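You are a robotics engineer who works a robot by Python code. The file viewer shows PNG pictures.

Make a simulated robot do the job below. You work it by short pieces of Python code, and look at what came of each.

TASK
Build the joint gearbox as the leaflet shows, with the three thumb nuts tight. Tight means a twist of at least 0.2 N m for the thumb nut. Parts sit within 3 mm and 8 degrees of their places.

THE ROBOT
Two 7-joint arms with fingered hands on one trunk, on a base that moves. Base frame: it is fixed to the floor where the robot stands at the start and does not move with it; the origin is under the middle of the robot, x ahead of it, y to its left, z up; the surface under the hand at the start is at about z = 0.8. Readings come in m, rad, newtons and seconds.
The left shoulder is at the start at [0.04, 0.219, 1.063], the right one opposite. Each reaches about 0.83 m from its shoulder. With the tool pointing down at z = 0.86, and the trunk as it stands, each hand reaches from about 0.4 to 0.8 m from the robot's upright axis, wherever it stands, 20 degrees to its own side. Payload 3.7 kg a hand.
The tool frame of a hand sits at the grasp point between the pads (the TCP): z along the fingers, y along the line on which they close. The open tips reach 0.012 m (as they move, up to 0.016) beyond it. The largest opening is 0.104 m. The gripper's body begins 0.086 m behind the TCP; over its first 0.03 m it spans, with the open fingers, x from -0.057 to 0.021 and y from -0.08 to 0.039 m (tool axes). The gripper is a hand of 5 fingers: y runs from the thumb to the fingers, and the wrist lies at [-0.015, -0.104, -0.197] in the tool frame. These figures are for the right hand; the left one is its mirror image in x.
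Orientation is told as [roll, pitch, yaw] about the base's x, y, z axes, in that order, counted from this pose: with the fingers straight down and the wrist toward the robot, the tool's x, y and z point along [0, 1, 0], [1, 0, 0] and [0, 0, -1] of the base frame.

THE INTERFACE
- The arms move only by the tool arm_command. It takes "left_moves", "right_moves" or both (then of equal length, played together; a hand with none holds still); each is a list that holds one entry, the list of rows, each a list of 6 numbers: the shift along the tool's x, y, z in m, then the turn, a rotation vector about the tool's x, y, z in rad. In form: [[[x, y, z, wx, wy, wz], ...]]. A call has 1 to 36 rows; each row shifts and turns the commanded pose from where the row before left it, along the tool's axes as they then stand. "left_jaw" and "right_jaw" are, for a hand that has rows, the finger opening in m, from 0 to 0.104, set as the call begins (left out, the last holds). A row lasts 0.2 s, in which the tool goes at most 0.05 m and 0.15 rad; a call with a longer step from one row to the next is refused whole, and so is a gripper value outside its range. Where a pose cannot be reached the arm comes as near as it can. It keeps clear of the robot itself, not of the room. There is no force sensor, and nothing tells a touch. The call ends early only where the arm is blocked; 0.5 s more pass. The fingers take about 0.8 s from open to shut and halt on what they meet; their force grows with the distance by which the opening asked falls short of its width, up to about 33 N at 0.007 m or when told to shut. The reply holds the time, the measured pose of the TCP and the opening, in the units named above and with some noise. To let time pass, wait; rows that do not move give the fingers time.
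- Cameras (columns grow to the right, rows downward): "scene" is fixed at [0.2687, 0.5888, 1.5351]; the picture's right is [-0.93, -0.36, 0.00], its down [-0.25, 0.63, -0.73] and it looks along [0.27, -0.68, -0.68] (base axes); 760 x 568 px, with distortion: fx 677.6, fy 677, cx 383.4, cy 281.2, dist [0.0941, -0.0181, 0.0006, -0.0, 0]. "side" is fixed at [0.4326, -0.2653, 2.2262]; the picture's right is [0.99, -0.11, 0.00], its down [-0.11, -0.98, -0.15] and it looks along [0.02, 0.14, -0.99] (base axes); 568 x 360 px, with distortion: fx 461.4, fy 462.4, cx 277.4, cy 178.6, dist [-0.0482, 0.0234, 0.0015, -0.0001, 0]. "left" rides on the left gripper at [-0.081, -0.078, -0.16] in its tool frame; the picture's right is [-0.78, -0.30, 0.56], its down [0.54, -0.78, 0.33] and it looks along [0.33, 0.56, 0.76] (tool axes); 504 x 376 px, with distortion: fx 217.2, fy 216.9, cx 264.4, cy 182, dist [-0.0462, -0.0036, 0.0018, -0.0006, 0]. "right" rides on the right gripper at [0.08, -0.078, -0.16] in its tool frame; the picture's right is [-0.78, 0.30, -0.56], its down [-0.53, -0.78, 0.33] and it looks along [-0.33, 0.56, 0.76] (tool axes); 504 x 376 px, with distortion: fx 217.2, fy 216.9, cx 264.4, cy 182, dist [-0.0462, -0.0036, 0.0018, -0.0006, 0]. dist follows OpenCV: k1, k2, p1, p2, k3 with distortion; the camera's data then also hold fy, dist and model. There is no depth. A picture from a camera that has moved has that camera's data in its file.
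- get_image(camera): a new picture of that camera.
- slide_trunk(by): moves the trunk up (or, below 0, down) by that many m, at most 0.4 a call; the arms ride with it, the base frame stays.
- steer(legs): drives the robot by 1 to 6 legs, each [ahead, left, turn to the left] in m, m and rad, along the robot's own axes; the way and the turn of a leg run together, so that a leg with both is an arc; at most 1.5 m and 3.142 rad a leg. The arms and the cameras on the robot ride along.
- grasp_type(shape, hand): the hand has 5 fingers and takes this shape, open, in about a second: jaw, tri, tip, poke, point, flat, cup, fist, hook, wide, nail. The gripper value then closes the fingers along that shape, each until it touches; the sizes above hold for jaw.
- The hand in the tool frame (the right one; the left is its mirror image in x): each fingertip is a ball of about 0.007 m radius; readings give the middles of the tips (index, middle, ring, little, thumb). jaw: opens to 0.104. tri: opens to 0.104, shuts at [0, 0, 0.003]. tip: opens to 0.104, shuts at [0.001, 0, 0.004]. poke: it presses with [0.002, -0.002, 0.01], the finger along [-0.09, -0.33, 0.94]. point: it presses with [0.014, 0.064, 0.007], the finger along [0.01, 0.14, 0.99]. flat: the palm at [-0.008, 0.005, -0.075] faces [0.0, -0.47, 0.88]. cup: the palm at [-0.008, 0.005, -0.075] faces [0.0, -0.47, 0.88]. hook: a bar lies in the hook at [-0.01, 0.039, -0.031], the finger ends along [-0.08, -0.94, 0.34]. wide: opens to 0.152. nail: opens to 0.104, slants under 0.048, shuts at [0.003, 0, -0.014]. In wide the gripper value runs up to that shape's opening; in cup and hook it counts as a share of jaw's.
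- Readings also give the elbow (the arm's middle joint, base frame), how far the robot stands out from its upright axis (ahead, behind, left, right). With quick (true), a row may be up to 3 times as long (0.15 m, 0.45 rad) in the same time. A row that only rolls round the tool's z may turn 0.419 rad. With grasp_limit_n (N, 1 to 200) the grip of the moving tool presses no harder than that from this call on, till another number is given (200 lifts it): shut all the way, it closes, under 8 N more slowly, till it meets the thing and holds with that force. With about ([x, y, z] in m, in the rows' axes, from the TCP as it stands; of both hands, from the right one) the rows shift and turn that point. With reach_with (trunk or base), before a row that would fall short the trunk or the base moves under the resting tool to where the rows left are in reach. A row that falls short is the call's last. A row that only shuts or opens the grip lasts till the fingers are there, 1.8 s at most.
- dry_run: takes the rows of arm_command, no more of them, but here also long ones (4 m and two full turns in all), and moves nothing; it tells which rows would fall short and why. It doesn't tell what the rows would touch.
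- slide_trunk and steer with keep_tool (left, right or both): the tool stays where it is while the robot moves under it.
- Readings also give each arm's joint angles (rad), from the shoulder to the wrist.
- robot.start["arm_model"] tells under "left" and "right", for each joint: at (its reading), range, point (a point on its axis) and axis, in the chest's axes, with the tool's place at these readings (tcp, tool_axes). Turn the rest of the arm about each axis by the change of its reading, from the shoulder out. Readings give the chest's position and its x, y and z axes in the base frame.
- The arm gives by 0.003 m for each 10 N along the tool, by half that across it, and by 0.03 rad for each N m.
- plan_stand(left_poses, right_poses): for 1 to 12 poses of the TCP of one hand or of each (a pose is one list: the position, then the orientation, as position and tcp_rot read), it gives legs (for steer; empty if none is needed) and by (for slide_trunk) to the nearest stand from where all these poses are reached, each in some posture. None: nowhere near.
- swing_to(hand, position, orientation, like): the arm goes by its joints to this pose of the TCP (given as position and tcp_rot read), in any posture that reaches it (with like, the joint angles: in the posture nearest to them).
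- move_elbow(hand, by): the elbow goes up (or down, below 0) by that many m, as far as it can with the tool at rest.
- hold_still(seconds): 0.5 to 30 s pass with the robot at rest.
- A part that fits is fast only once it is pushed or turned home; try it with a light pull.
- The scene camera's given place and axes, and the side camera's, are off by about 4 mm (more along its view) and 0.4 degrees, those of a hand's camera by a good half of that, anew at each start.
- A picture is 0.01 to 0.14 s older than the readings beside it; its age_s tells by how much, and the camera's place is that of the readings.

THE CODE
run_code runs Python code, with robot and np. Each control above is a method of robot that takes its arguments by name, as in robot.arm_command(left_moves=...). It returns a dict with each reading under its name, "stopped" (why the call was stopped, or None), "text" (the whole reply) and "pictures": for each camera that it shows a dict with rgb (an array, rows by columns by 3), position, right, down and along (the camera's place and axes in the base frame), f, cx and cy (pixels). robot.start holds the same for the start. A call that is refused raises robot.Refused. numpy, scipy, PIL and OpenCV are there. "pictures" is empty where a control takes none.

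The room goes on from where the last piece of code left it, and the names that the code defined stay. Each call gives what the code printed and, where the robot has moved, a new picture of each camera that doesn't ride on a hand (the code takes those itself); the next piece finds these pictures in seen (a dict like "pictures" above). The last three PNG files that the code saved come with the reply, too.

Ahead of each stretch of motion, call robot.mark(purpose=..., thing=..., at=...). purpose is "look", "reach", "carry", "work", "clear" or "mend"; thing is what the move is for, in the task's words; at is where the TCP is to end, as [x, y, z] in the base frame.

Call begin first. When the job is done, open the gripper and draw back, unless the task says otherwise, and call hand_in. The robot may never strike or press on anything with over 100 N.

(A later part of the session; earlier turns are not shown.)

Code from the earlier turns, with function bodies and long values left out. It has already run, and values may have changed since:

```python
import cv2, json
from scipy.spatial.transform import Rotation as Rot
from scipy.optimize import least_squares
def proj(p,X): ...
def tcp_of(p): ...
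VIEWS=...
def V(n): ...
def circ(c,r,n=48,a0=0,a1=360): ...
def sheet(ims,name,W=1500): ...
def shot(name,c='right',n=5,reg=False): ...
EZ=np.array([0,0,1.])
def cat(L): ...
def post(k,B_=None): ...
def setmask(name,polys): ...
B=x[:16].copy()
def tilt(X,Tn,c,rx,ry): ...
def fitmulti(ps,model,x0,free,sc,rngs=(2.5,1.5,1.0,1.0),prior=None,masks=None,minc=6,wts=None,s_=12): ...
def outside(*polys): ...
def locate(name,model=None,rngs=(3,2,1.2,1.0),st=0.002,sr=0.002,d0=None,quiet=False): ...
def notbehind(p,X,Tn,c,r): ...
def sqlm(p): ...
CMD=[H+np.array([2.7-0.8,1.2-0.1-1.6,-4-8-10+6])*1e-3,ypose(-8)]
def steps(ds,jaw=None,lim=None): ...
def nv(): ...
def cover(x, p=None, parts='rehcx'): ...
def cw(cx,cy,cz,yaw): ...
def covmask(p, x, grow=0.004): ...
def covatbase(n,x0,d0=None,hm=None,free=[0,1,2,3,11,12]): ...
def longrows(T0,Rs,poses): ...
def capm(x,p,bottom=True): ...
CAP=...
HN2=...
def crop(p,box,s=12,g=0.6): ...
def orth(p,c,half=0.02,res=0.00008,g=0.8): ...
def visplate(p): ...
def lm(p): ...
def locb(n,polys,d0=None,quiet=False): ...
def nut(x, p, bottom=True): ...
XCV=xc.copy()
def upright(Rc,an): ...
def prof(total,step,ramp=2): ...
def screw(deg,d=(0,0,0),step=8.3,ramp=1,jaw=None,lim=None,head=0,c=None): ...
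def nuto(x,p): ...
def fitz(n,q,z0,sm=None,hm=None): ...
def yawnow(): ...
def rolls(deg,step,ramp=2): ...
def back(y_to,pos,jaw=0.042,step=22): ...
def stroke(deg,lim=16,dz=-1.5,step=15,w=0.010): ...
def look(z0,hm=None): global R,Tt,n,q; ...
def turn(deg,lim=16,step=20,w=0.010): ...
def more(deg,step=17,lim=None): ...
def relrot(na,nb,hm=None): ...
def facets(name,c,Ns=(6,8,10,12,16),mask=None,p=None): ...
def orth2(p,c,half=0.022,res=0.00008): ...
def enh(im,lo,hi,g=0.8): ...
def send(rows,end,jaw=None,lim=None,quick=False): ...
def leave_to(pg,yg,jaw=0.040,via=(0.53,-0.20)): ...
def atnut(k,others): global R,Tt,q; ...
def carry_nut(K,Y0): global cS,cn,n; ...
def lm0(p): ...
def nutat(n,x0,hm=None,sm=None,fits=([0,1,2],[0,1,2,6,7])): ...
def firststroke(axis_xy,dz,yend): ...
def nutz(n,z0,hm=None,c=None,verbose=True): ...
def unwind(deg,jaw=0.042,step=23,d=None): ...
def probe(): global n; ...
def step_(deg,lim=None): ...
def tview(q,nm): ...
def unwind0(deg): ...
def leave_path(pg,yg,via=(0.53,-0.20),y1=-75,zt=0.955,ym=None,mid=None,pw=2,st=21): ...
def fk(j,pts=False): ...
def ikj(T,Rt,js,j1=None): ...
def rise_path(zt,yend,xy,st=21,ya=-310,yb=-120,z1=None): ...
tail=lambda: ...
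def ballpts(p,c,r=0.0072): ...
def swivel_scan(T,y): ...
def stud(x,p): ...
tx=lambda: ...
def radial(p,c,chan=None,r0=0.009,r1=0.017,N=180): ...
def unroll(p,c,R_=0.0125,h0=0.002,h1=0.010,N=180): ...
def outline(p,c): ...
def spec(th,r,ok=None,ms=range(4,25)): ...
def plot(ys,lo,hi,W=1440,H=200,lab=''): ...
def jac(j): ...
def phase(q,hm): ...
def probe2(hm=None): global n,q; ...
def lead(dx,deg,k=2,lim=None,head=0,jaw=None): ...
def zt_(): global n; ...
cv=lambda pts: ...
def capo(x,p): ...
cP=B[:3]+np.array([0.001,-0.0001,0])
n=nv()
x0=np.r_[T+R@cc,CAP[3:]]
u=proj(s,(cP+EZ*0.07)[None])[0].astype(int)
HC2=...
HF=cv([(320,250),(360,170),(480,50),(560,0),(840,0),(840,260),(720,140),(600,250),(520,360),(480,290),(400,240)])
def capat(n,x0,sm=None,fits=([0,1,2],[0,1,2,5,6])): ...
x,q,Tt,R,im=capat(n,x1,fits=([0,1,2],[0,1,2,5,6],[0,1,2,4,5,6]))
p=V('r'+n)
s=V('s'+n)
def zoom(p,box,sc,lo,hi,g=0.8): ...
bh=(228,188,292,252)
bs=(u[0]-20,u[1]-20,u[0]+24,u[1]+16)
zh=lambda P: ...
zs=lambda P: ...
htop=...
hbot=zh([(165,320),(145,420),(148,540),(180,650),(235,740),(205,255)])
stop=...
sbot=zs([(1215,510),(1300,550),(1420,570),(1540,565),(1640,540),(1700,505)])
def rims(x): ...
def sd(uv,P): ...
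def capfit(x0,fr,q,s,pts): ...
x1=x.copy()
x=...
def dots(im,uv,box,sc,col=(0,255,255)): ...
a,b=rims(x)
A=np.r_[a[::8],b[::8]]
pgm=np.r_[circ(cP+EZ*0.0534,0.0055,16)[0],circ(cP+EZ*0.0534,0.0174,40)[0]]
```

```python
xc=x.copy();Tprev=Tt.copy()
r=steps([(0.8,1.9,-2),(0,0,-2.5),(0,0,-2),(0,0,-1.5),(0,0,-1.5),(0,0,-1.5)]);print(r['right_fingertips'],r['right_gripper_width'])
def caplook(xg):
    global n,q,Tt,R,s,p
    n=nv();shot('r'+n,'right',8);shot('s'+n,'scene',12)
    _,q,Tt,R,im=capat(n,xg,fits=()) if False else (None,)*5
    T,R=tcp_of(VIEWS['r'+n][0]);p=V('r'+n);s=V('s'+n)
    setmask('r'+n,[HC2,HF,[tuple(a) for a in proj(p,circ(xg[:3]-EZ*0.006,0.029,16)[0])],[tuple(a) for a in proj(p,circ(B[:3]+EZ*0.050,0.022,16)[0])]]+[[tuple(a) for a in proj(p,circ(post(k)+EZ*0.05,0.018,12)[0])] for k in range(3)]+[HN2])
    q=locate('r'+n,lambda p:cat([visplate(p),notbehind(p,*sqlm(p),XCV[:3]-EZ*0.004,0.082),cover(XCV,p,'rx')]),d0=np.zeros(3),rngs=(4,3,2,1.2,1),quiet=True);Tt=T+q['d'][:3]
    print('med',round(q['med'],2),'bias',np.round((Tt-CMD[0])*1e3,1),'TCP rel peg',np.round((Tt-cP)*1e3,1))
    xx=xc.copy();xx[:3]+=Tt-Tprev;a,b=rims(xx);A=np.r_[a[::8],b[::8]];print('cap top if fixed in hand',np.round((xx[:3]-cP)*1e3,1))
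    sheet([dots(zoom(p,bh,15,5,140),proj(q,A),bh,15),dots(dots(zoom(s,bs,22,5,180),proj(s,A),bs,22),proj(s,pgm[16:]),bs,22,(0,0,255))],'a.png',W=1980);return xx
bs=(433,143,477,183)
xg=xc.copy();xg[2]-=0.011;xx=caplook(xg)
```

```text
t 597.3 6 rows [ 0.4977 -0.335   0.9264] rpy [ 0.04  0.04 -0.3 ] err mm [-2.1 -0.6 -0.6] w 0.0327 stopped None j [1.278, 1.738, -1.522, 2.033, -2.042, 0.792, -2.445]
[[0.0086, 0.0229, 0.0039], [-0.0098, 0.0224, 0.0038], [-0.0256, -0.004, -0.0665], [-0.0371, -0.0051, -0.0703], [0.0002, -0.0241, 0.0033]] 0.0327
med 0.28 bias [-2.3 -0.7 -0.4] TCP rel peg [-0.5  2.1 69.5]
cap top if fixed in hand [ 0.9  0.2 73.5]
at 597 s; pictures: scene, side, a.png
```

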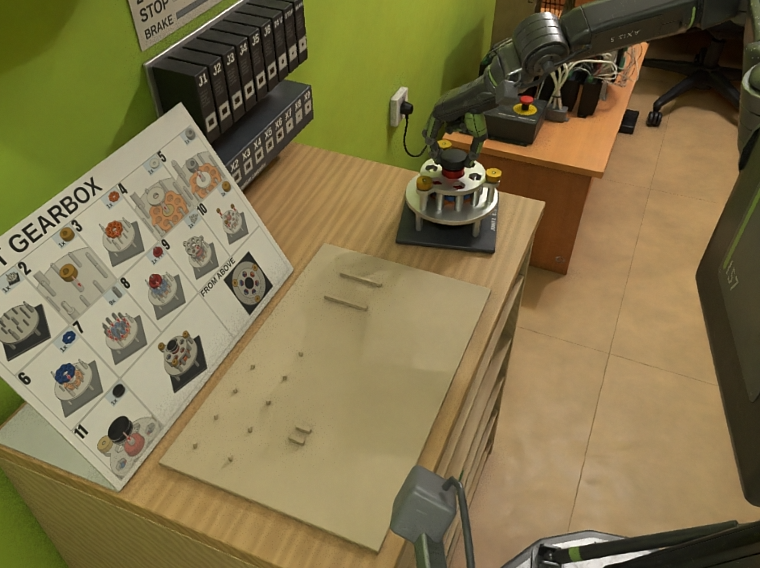

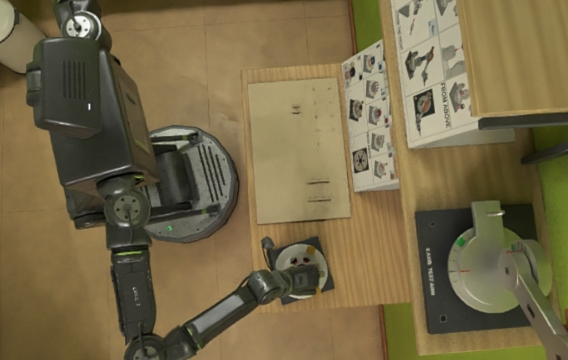

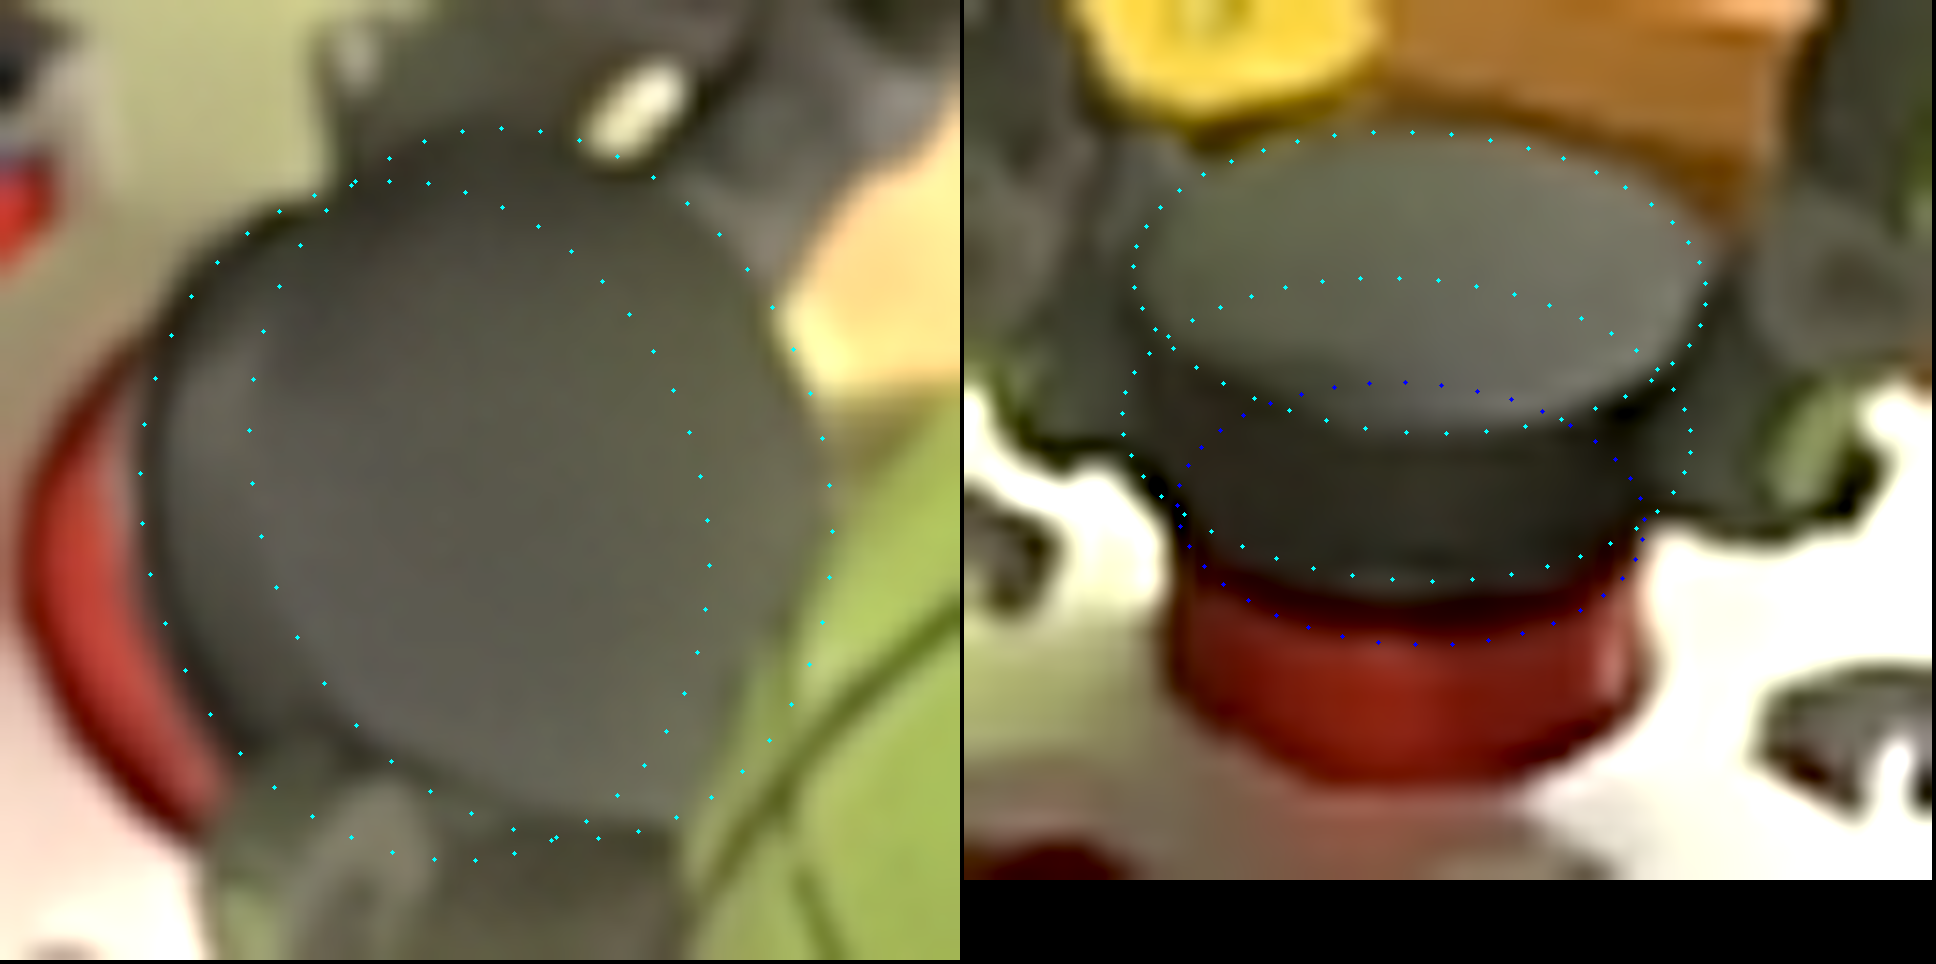

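```python
robot.mark(purpose='work',thing='black cap',at=[float(v) for v in cP+EZ*0.063])
r=steps([(-0.4,0,-2.5),(0,0,-2.5),(0,0,-2.5),(0,0,-2.2),(0,0,-2)],lim=24);print(r['right_fingertips'],r['right_gripper_width'])
xg=xx.copy();xg[2]-=0.007;xx=caplook(xg)
```

```text
t 598.7 5 rows [ 0.4978 -0.3358  0.9214] rpy [-0.06 -0.5  -0.31] err mm [-1.6 -1.4  6.1] w 0.0326 stopped None j [1.265, 1.731, -1.534, 2.028, -2.075, 0.766, -2.421]
[[0.0094, 0.0222, 0.0029], [-0.0089, 0.0241, 0.0027], [-0.0256, -0.004, -0.0665], [-0.0371, -0.0051, -0.0703], [-0.0002, -0.0243, 0.0032]] 0.0326
med 0.23 bias [-1.2 -0.8  5.3] TCP rel peg [ 0.2  2.  63.5]
cap top if fixed in hand [ 1.6  0.1 67.5]
at 599 s; pictures: scene, side, a.png
```

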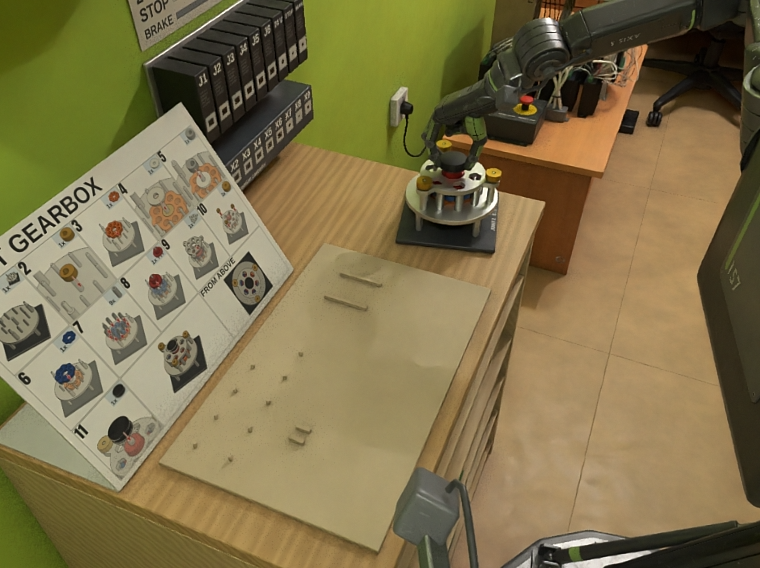

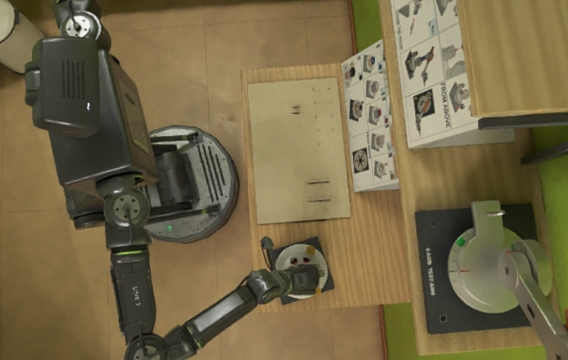

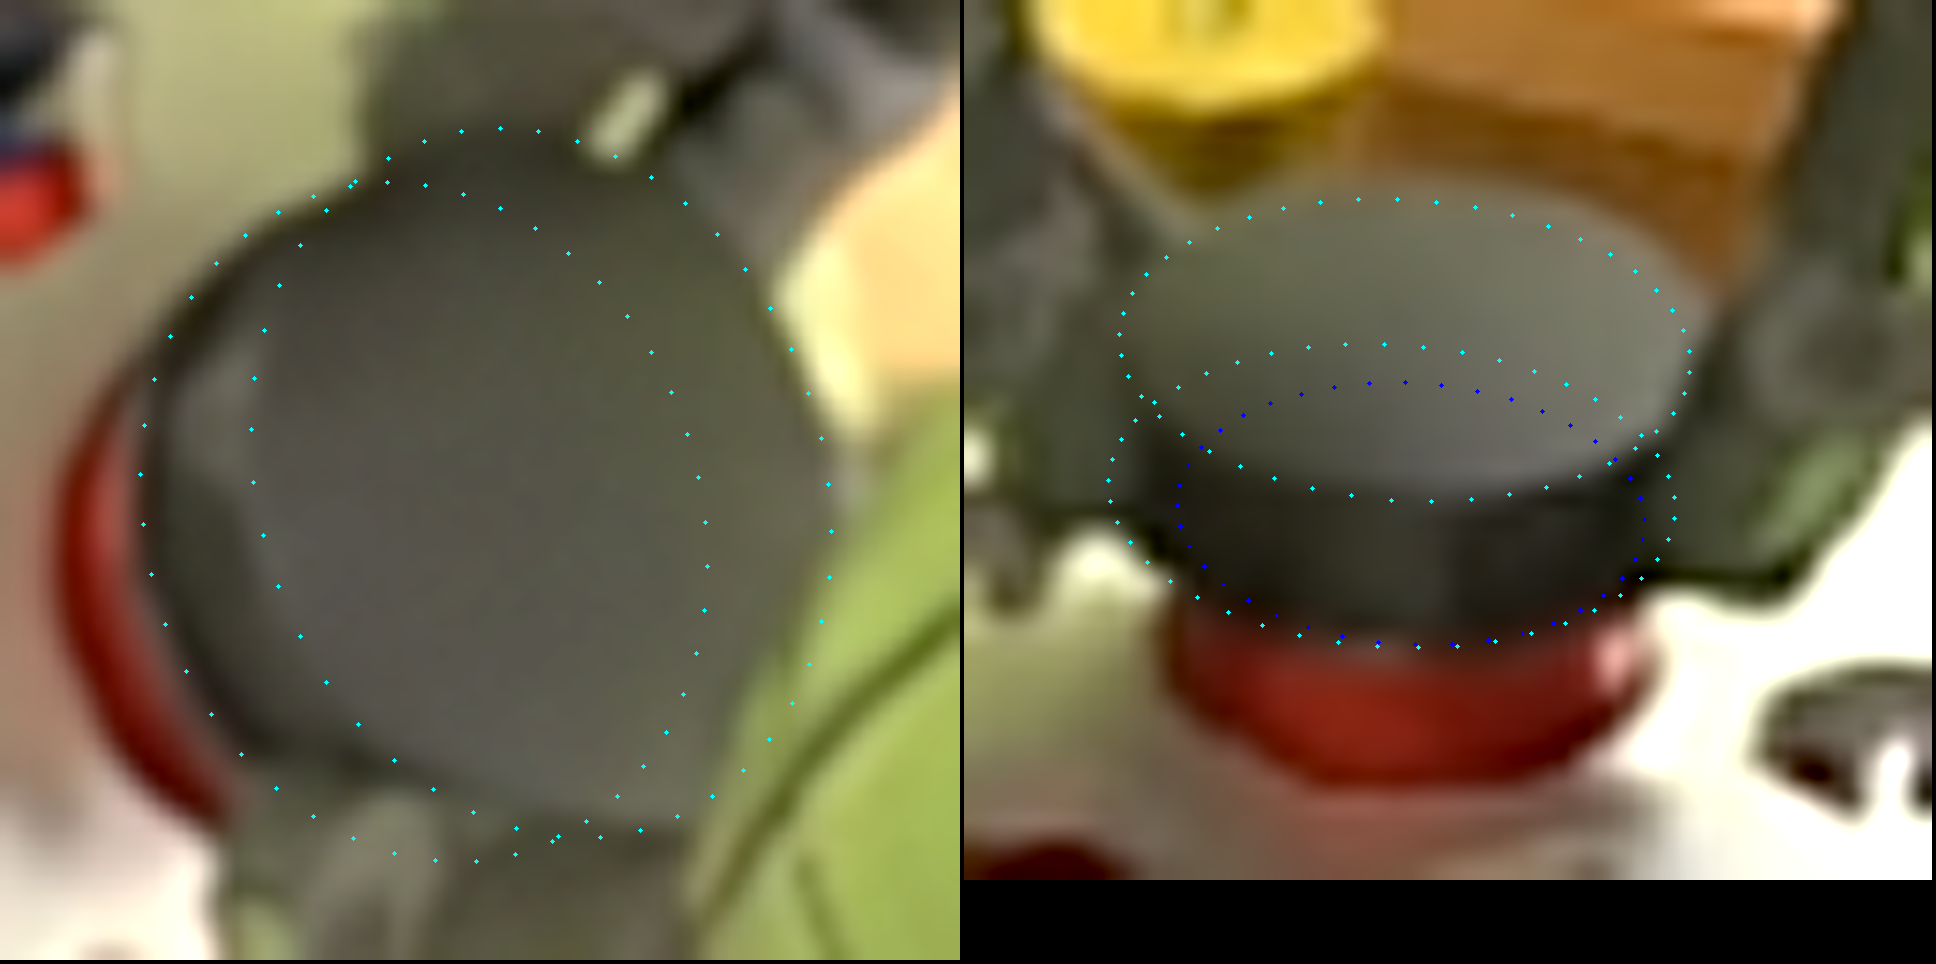

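```python
nP=n
r=steps([(-0.3,0,-2),(0,0,-2.2)],lim=30);print(r['right_fingertips'],r['right_gripper_width'])
xx=caplook(xx)
sheet([zoom(V('s'+k),bs,22,5,180) for k in (nP,n)],'b.png',W=1980)
```

```text
t 599.4 2 rows [ 0.4972 -0.3353  0.9208] rpy [-0.09 -0.96 -0.29] err mm [-1.8 -0.9  9.7] w 0.0331 stopped None j [1.262, 1.733, -1.538, 2.028, -2.082, 0.754, -2.416]
[[0.0081, 0.0223, 0.0029], [-0.0089, 0.0241, 0.0027], [-0.0256, -0.004, -0.0665], [-0.0371, -0.0051, -0.0703], [-0.0002, -0.0243, 0.0032]] 0.0331
med 0.23 bias [-1.1 -0.3  9.3] TCP rel peg [-0.   2.4 63.3]
cap top if fixed in hand [ 1.3  0.6 67.4]
at 599 s; pictures: scene, side, a.png, b.png
```

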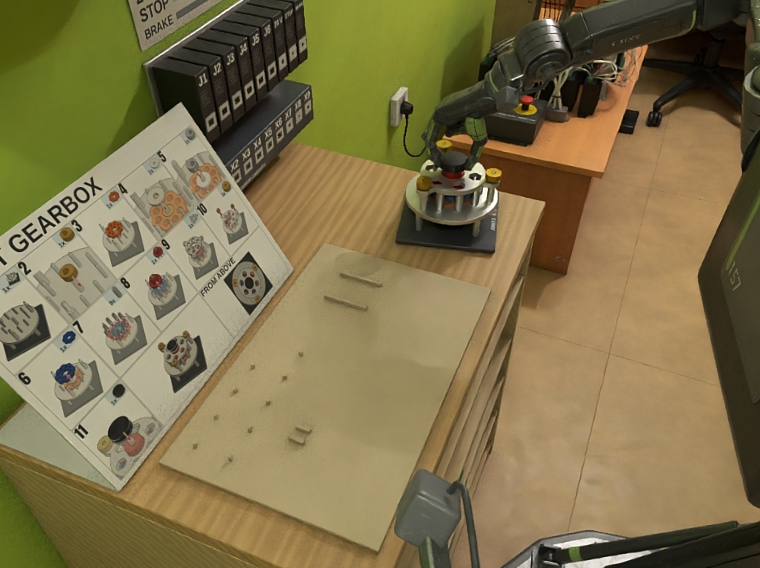

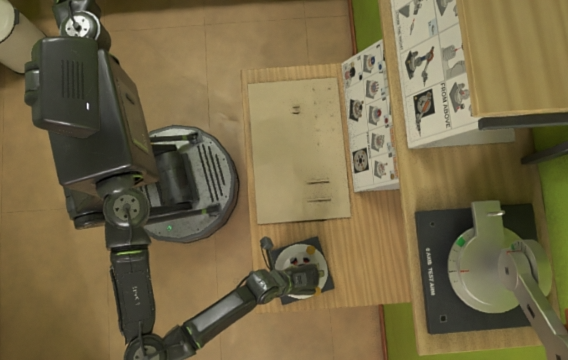

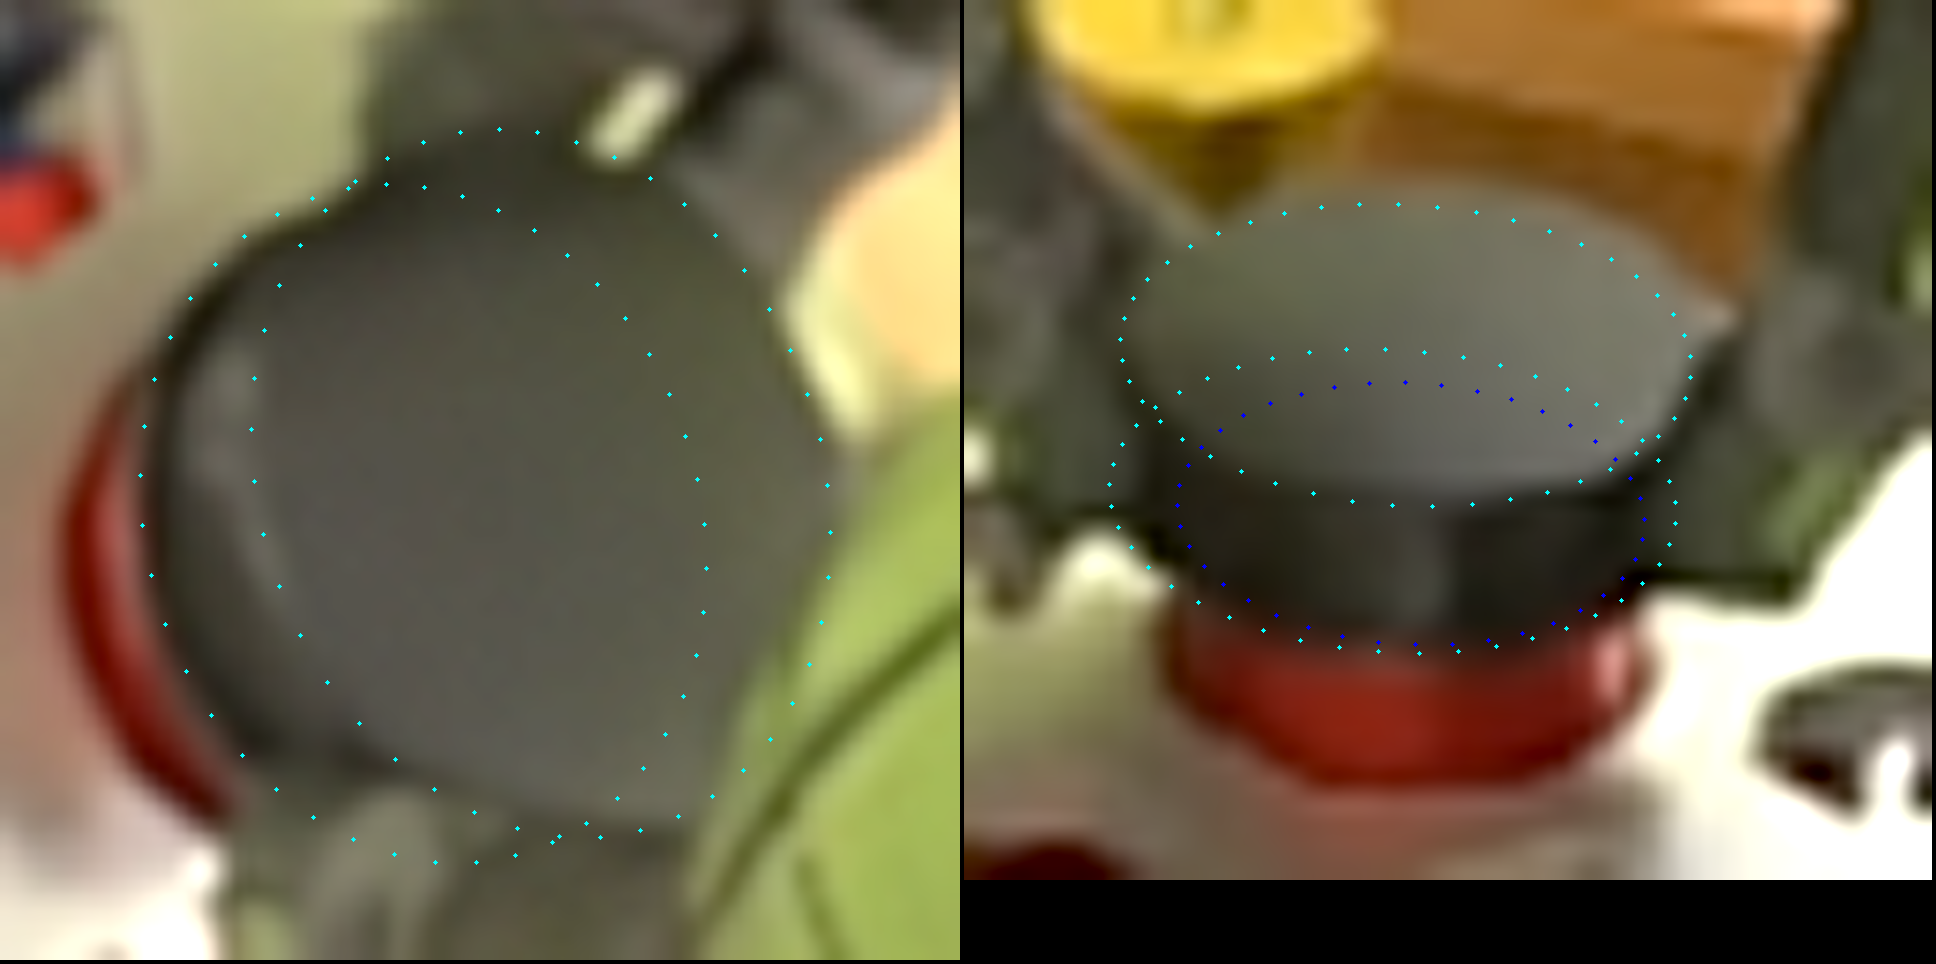

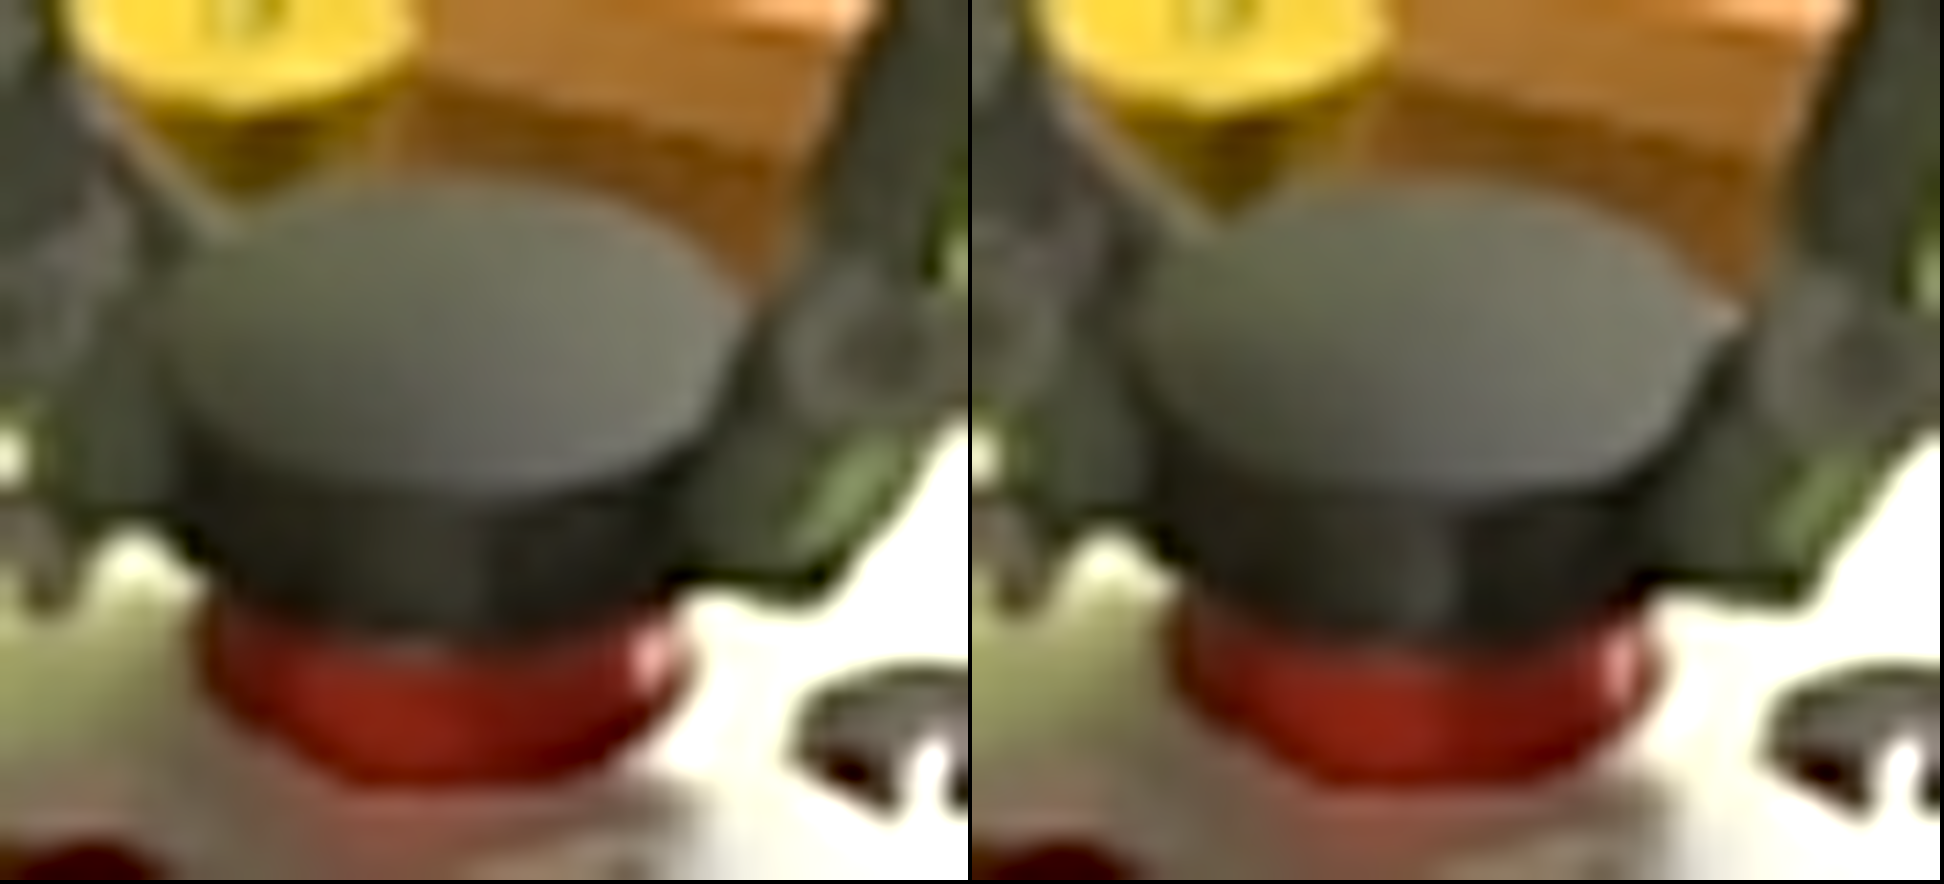

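```python
nP=n
r=steps([(0.3,0,4),(0.3,0,4),(0,0,2.5),(0,0,1.4)]);print(r['right_fingertips'],r['right_gripper_width'])
xx=caplook(xx)
sheet([zoom(V('s'+k),bs,22,5,180) for k in (nP,n)],'b.png',W=1980)
```

```text
t 600.5 4 rows [ 0.4977 -0.3357  0.923 ] rpy [-0.05  0.13 -0.25] err mm [-2.  -1.3  0. ] w 0.0324 stopped None j [1.262, 1.735, -1.522, 2.032, -2.056, 0.78, -2.433]
[[0.0099, 0.0219, 0.0039], [-0.0089, 0.0241, 0.0027], [-0.0256, -0.004, -0.0665], [-0.0371, -0.0051, -0.0703], [-0.0001, -0.024, 0.0022]] 0.0324
med 0.23 bias [-1.9 -0.6 -1.2] TCP rel peg [-0.1  2.1 64.7]
cap top if fixed in hand [ 1.2  0.3 68.7]
at 601 s; pictures: scene, side, a.png, b.png
```

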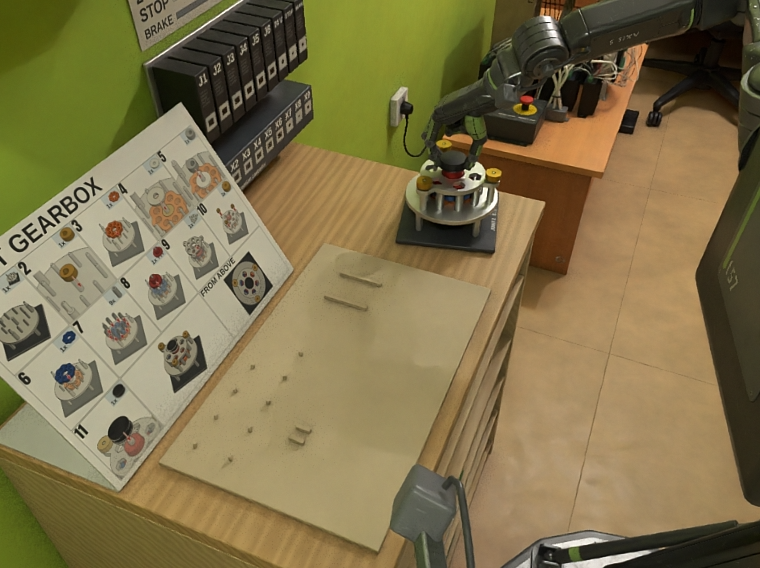

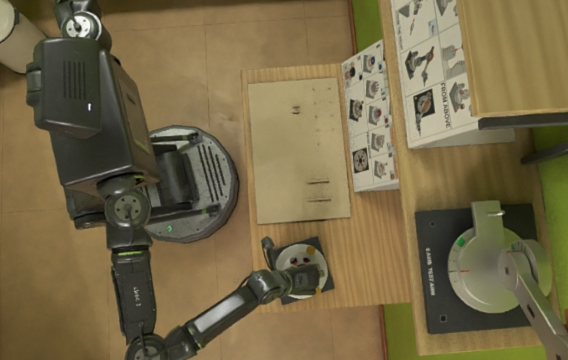

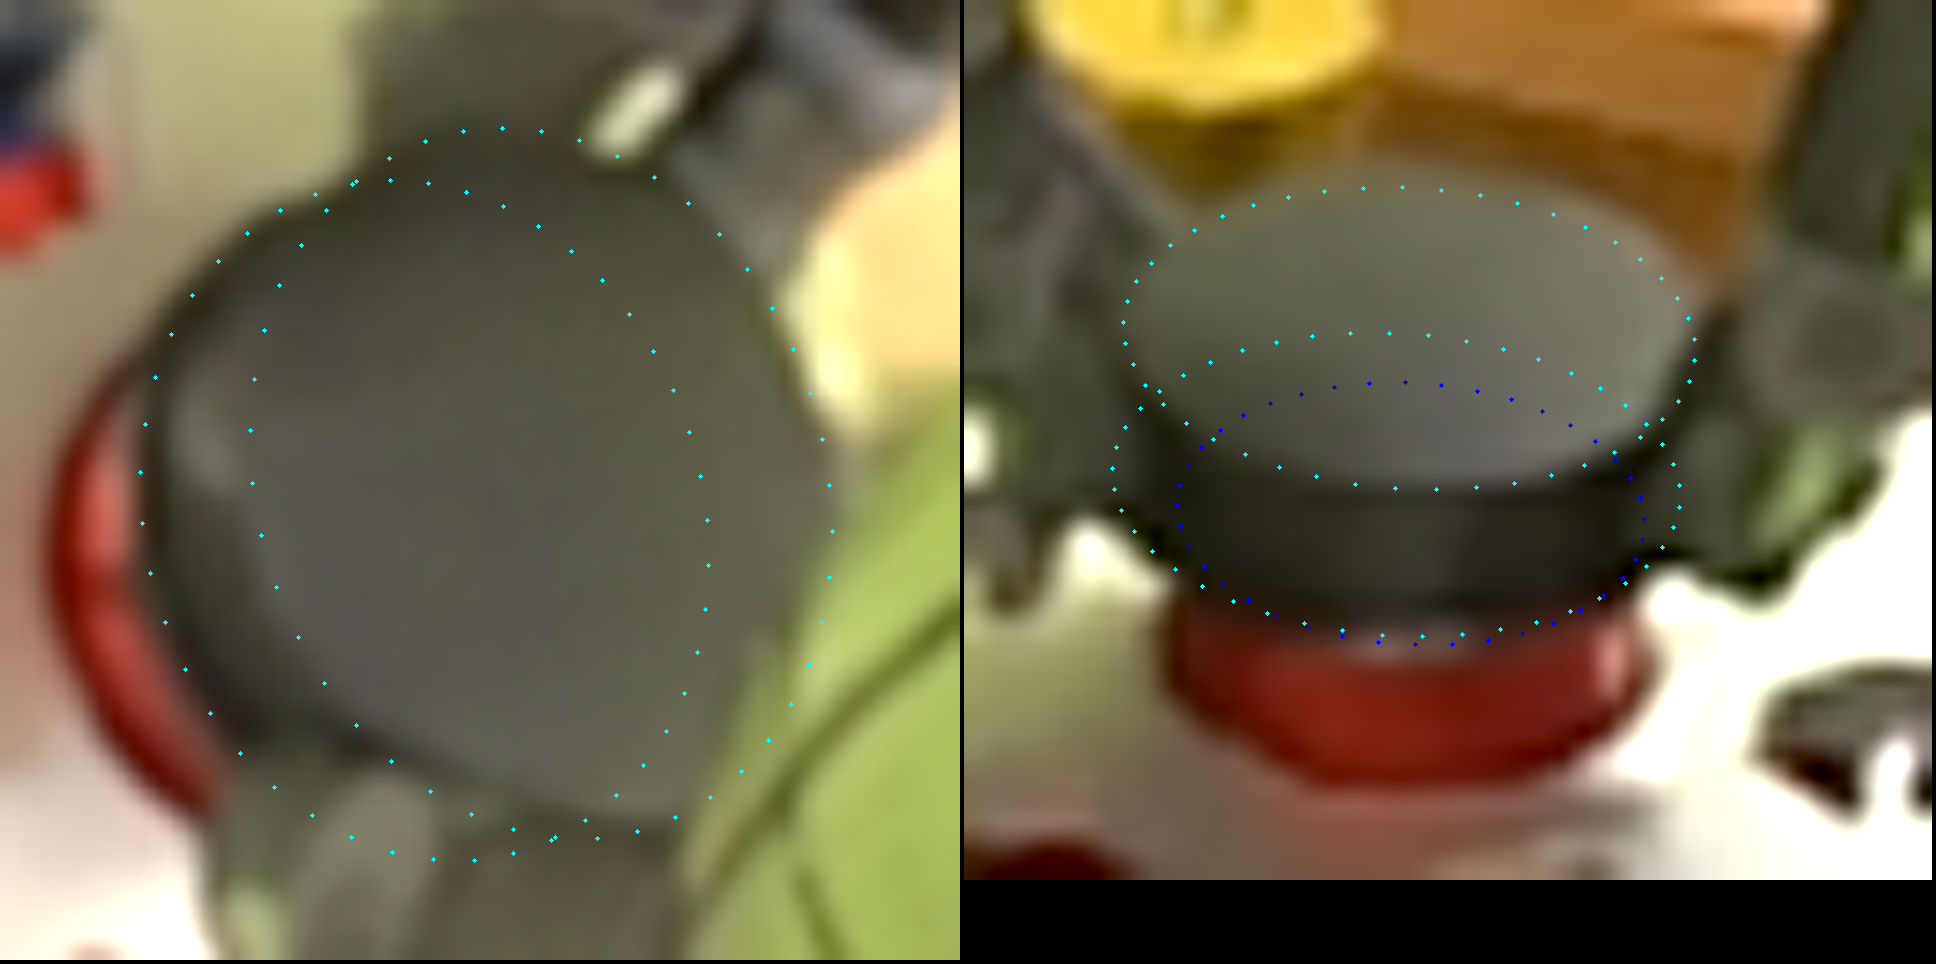

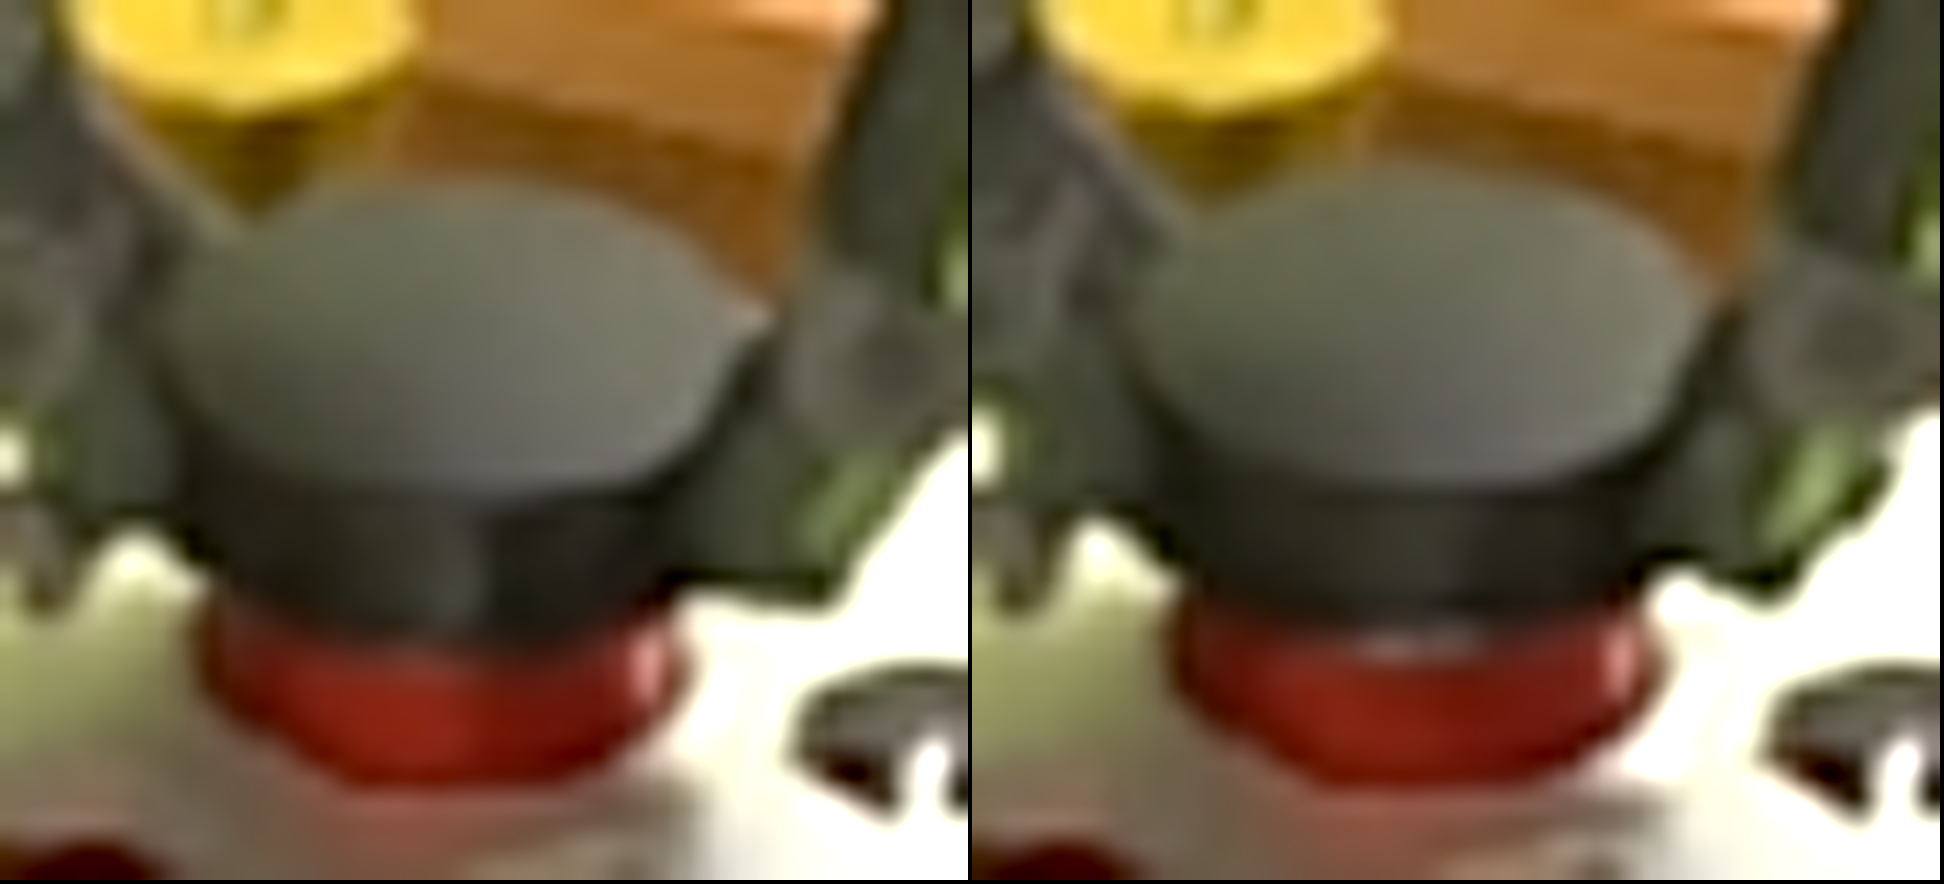

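```python
nP2=n
r=steps([(0,0,2.0)]);print(r['right_fingertips'],r['right_gripper_width'])
xx=caplook(xx)
sheet([zoom(V('s'+k),bs,22,5,180) for k in (nP2,n)],'b.png',W=1980)
```

```text
t 601.2 1 rows [ 0.4978 -0.3361  0.9235] rpy [-0.02  0.1  -0.23] err mm [-1.8 -1.7 -1.5] w 0.0318 stopped None j [1.262, 1.735, -1.52, 2.03, -2.053, 0.778, -2.436]
[[0.0085, 0.0224, 0.0043], [-0.0089, 0.0241, 0.0027], [-0.0256, -0.004, -0.0665], [-0.0371, -0.0051, -0.0703], [0.0001, -0.0243, 0.0025]] 0.0318
med 0.28 bias [-1.6 -1.2 -2.7] TCP rel peg [ 0.1  1.5 65.2]
cap top if fixed in hand [ 1.5 -0.3 69.2]
at 601 s; pictures: scene, side, a.png, b.png
```

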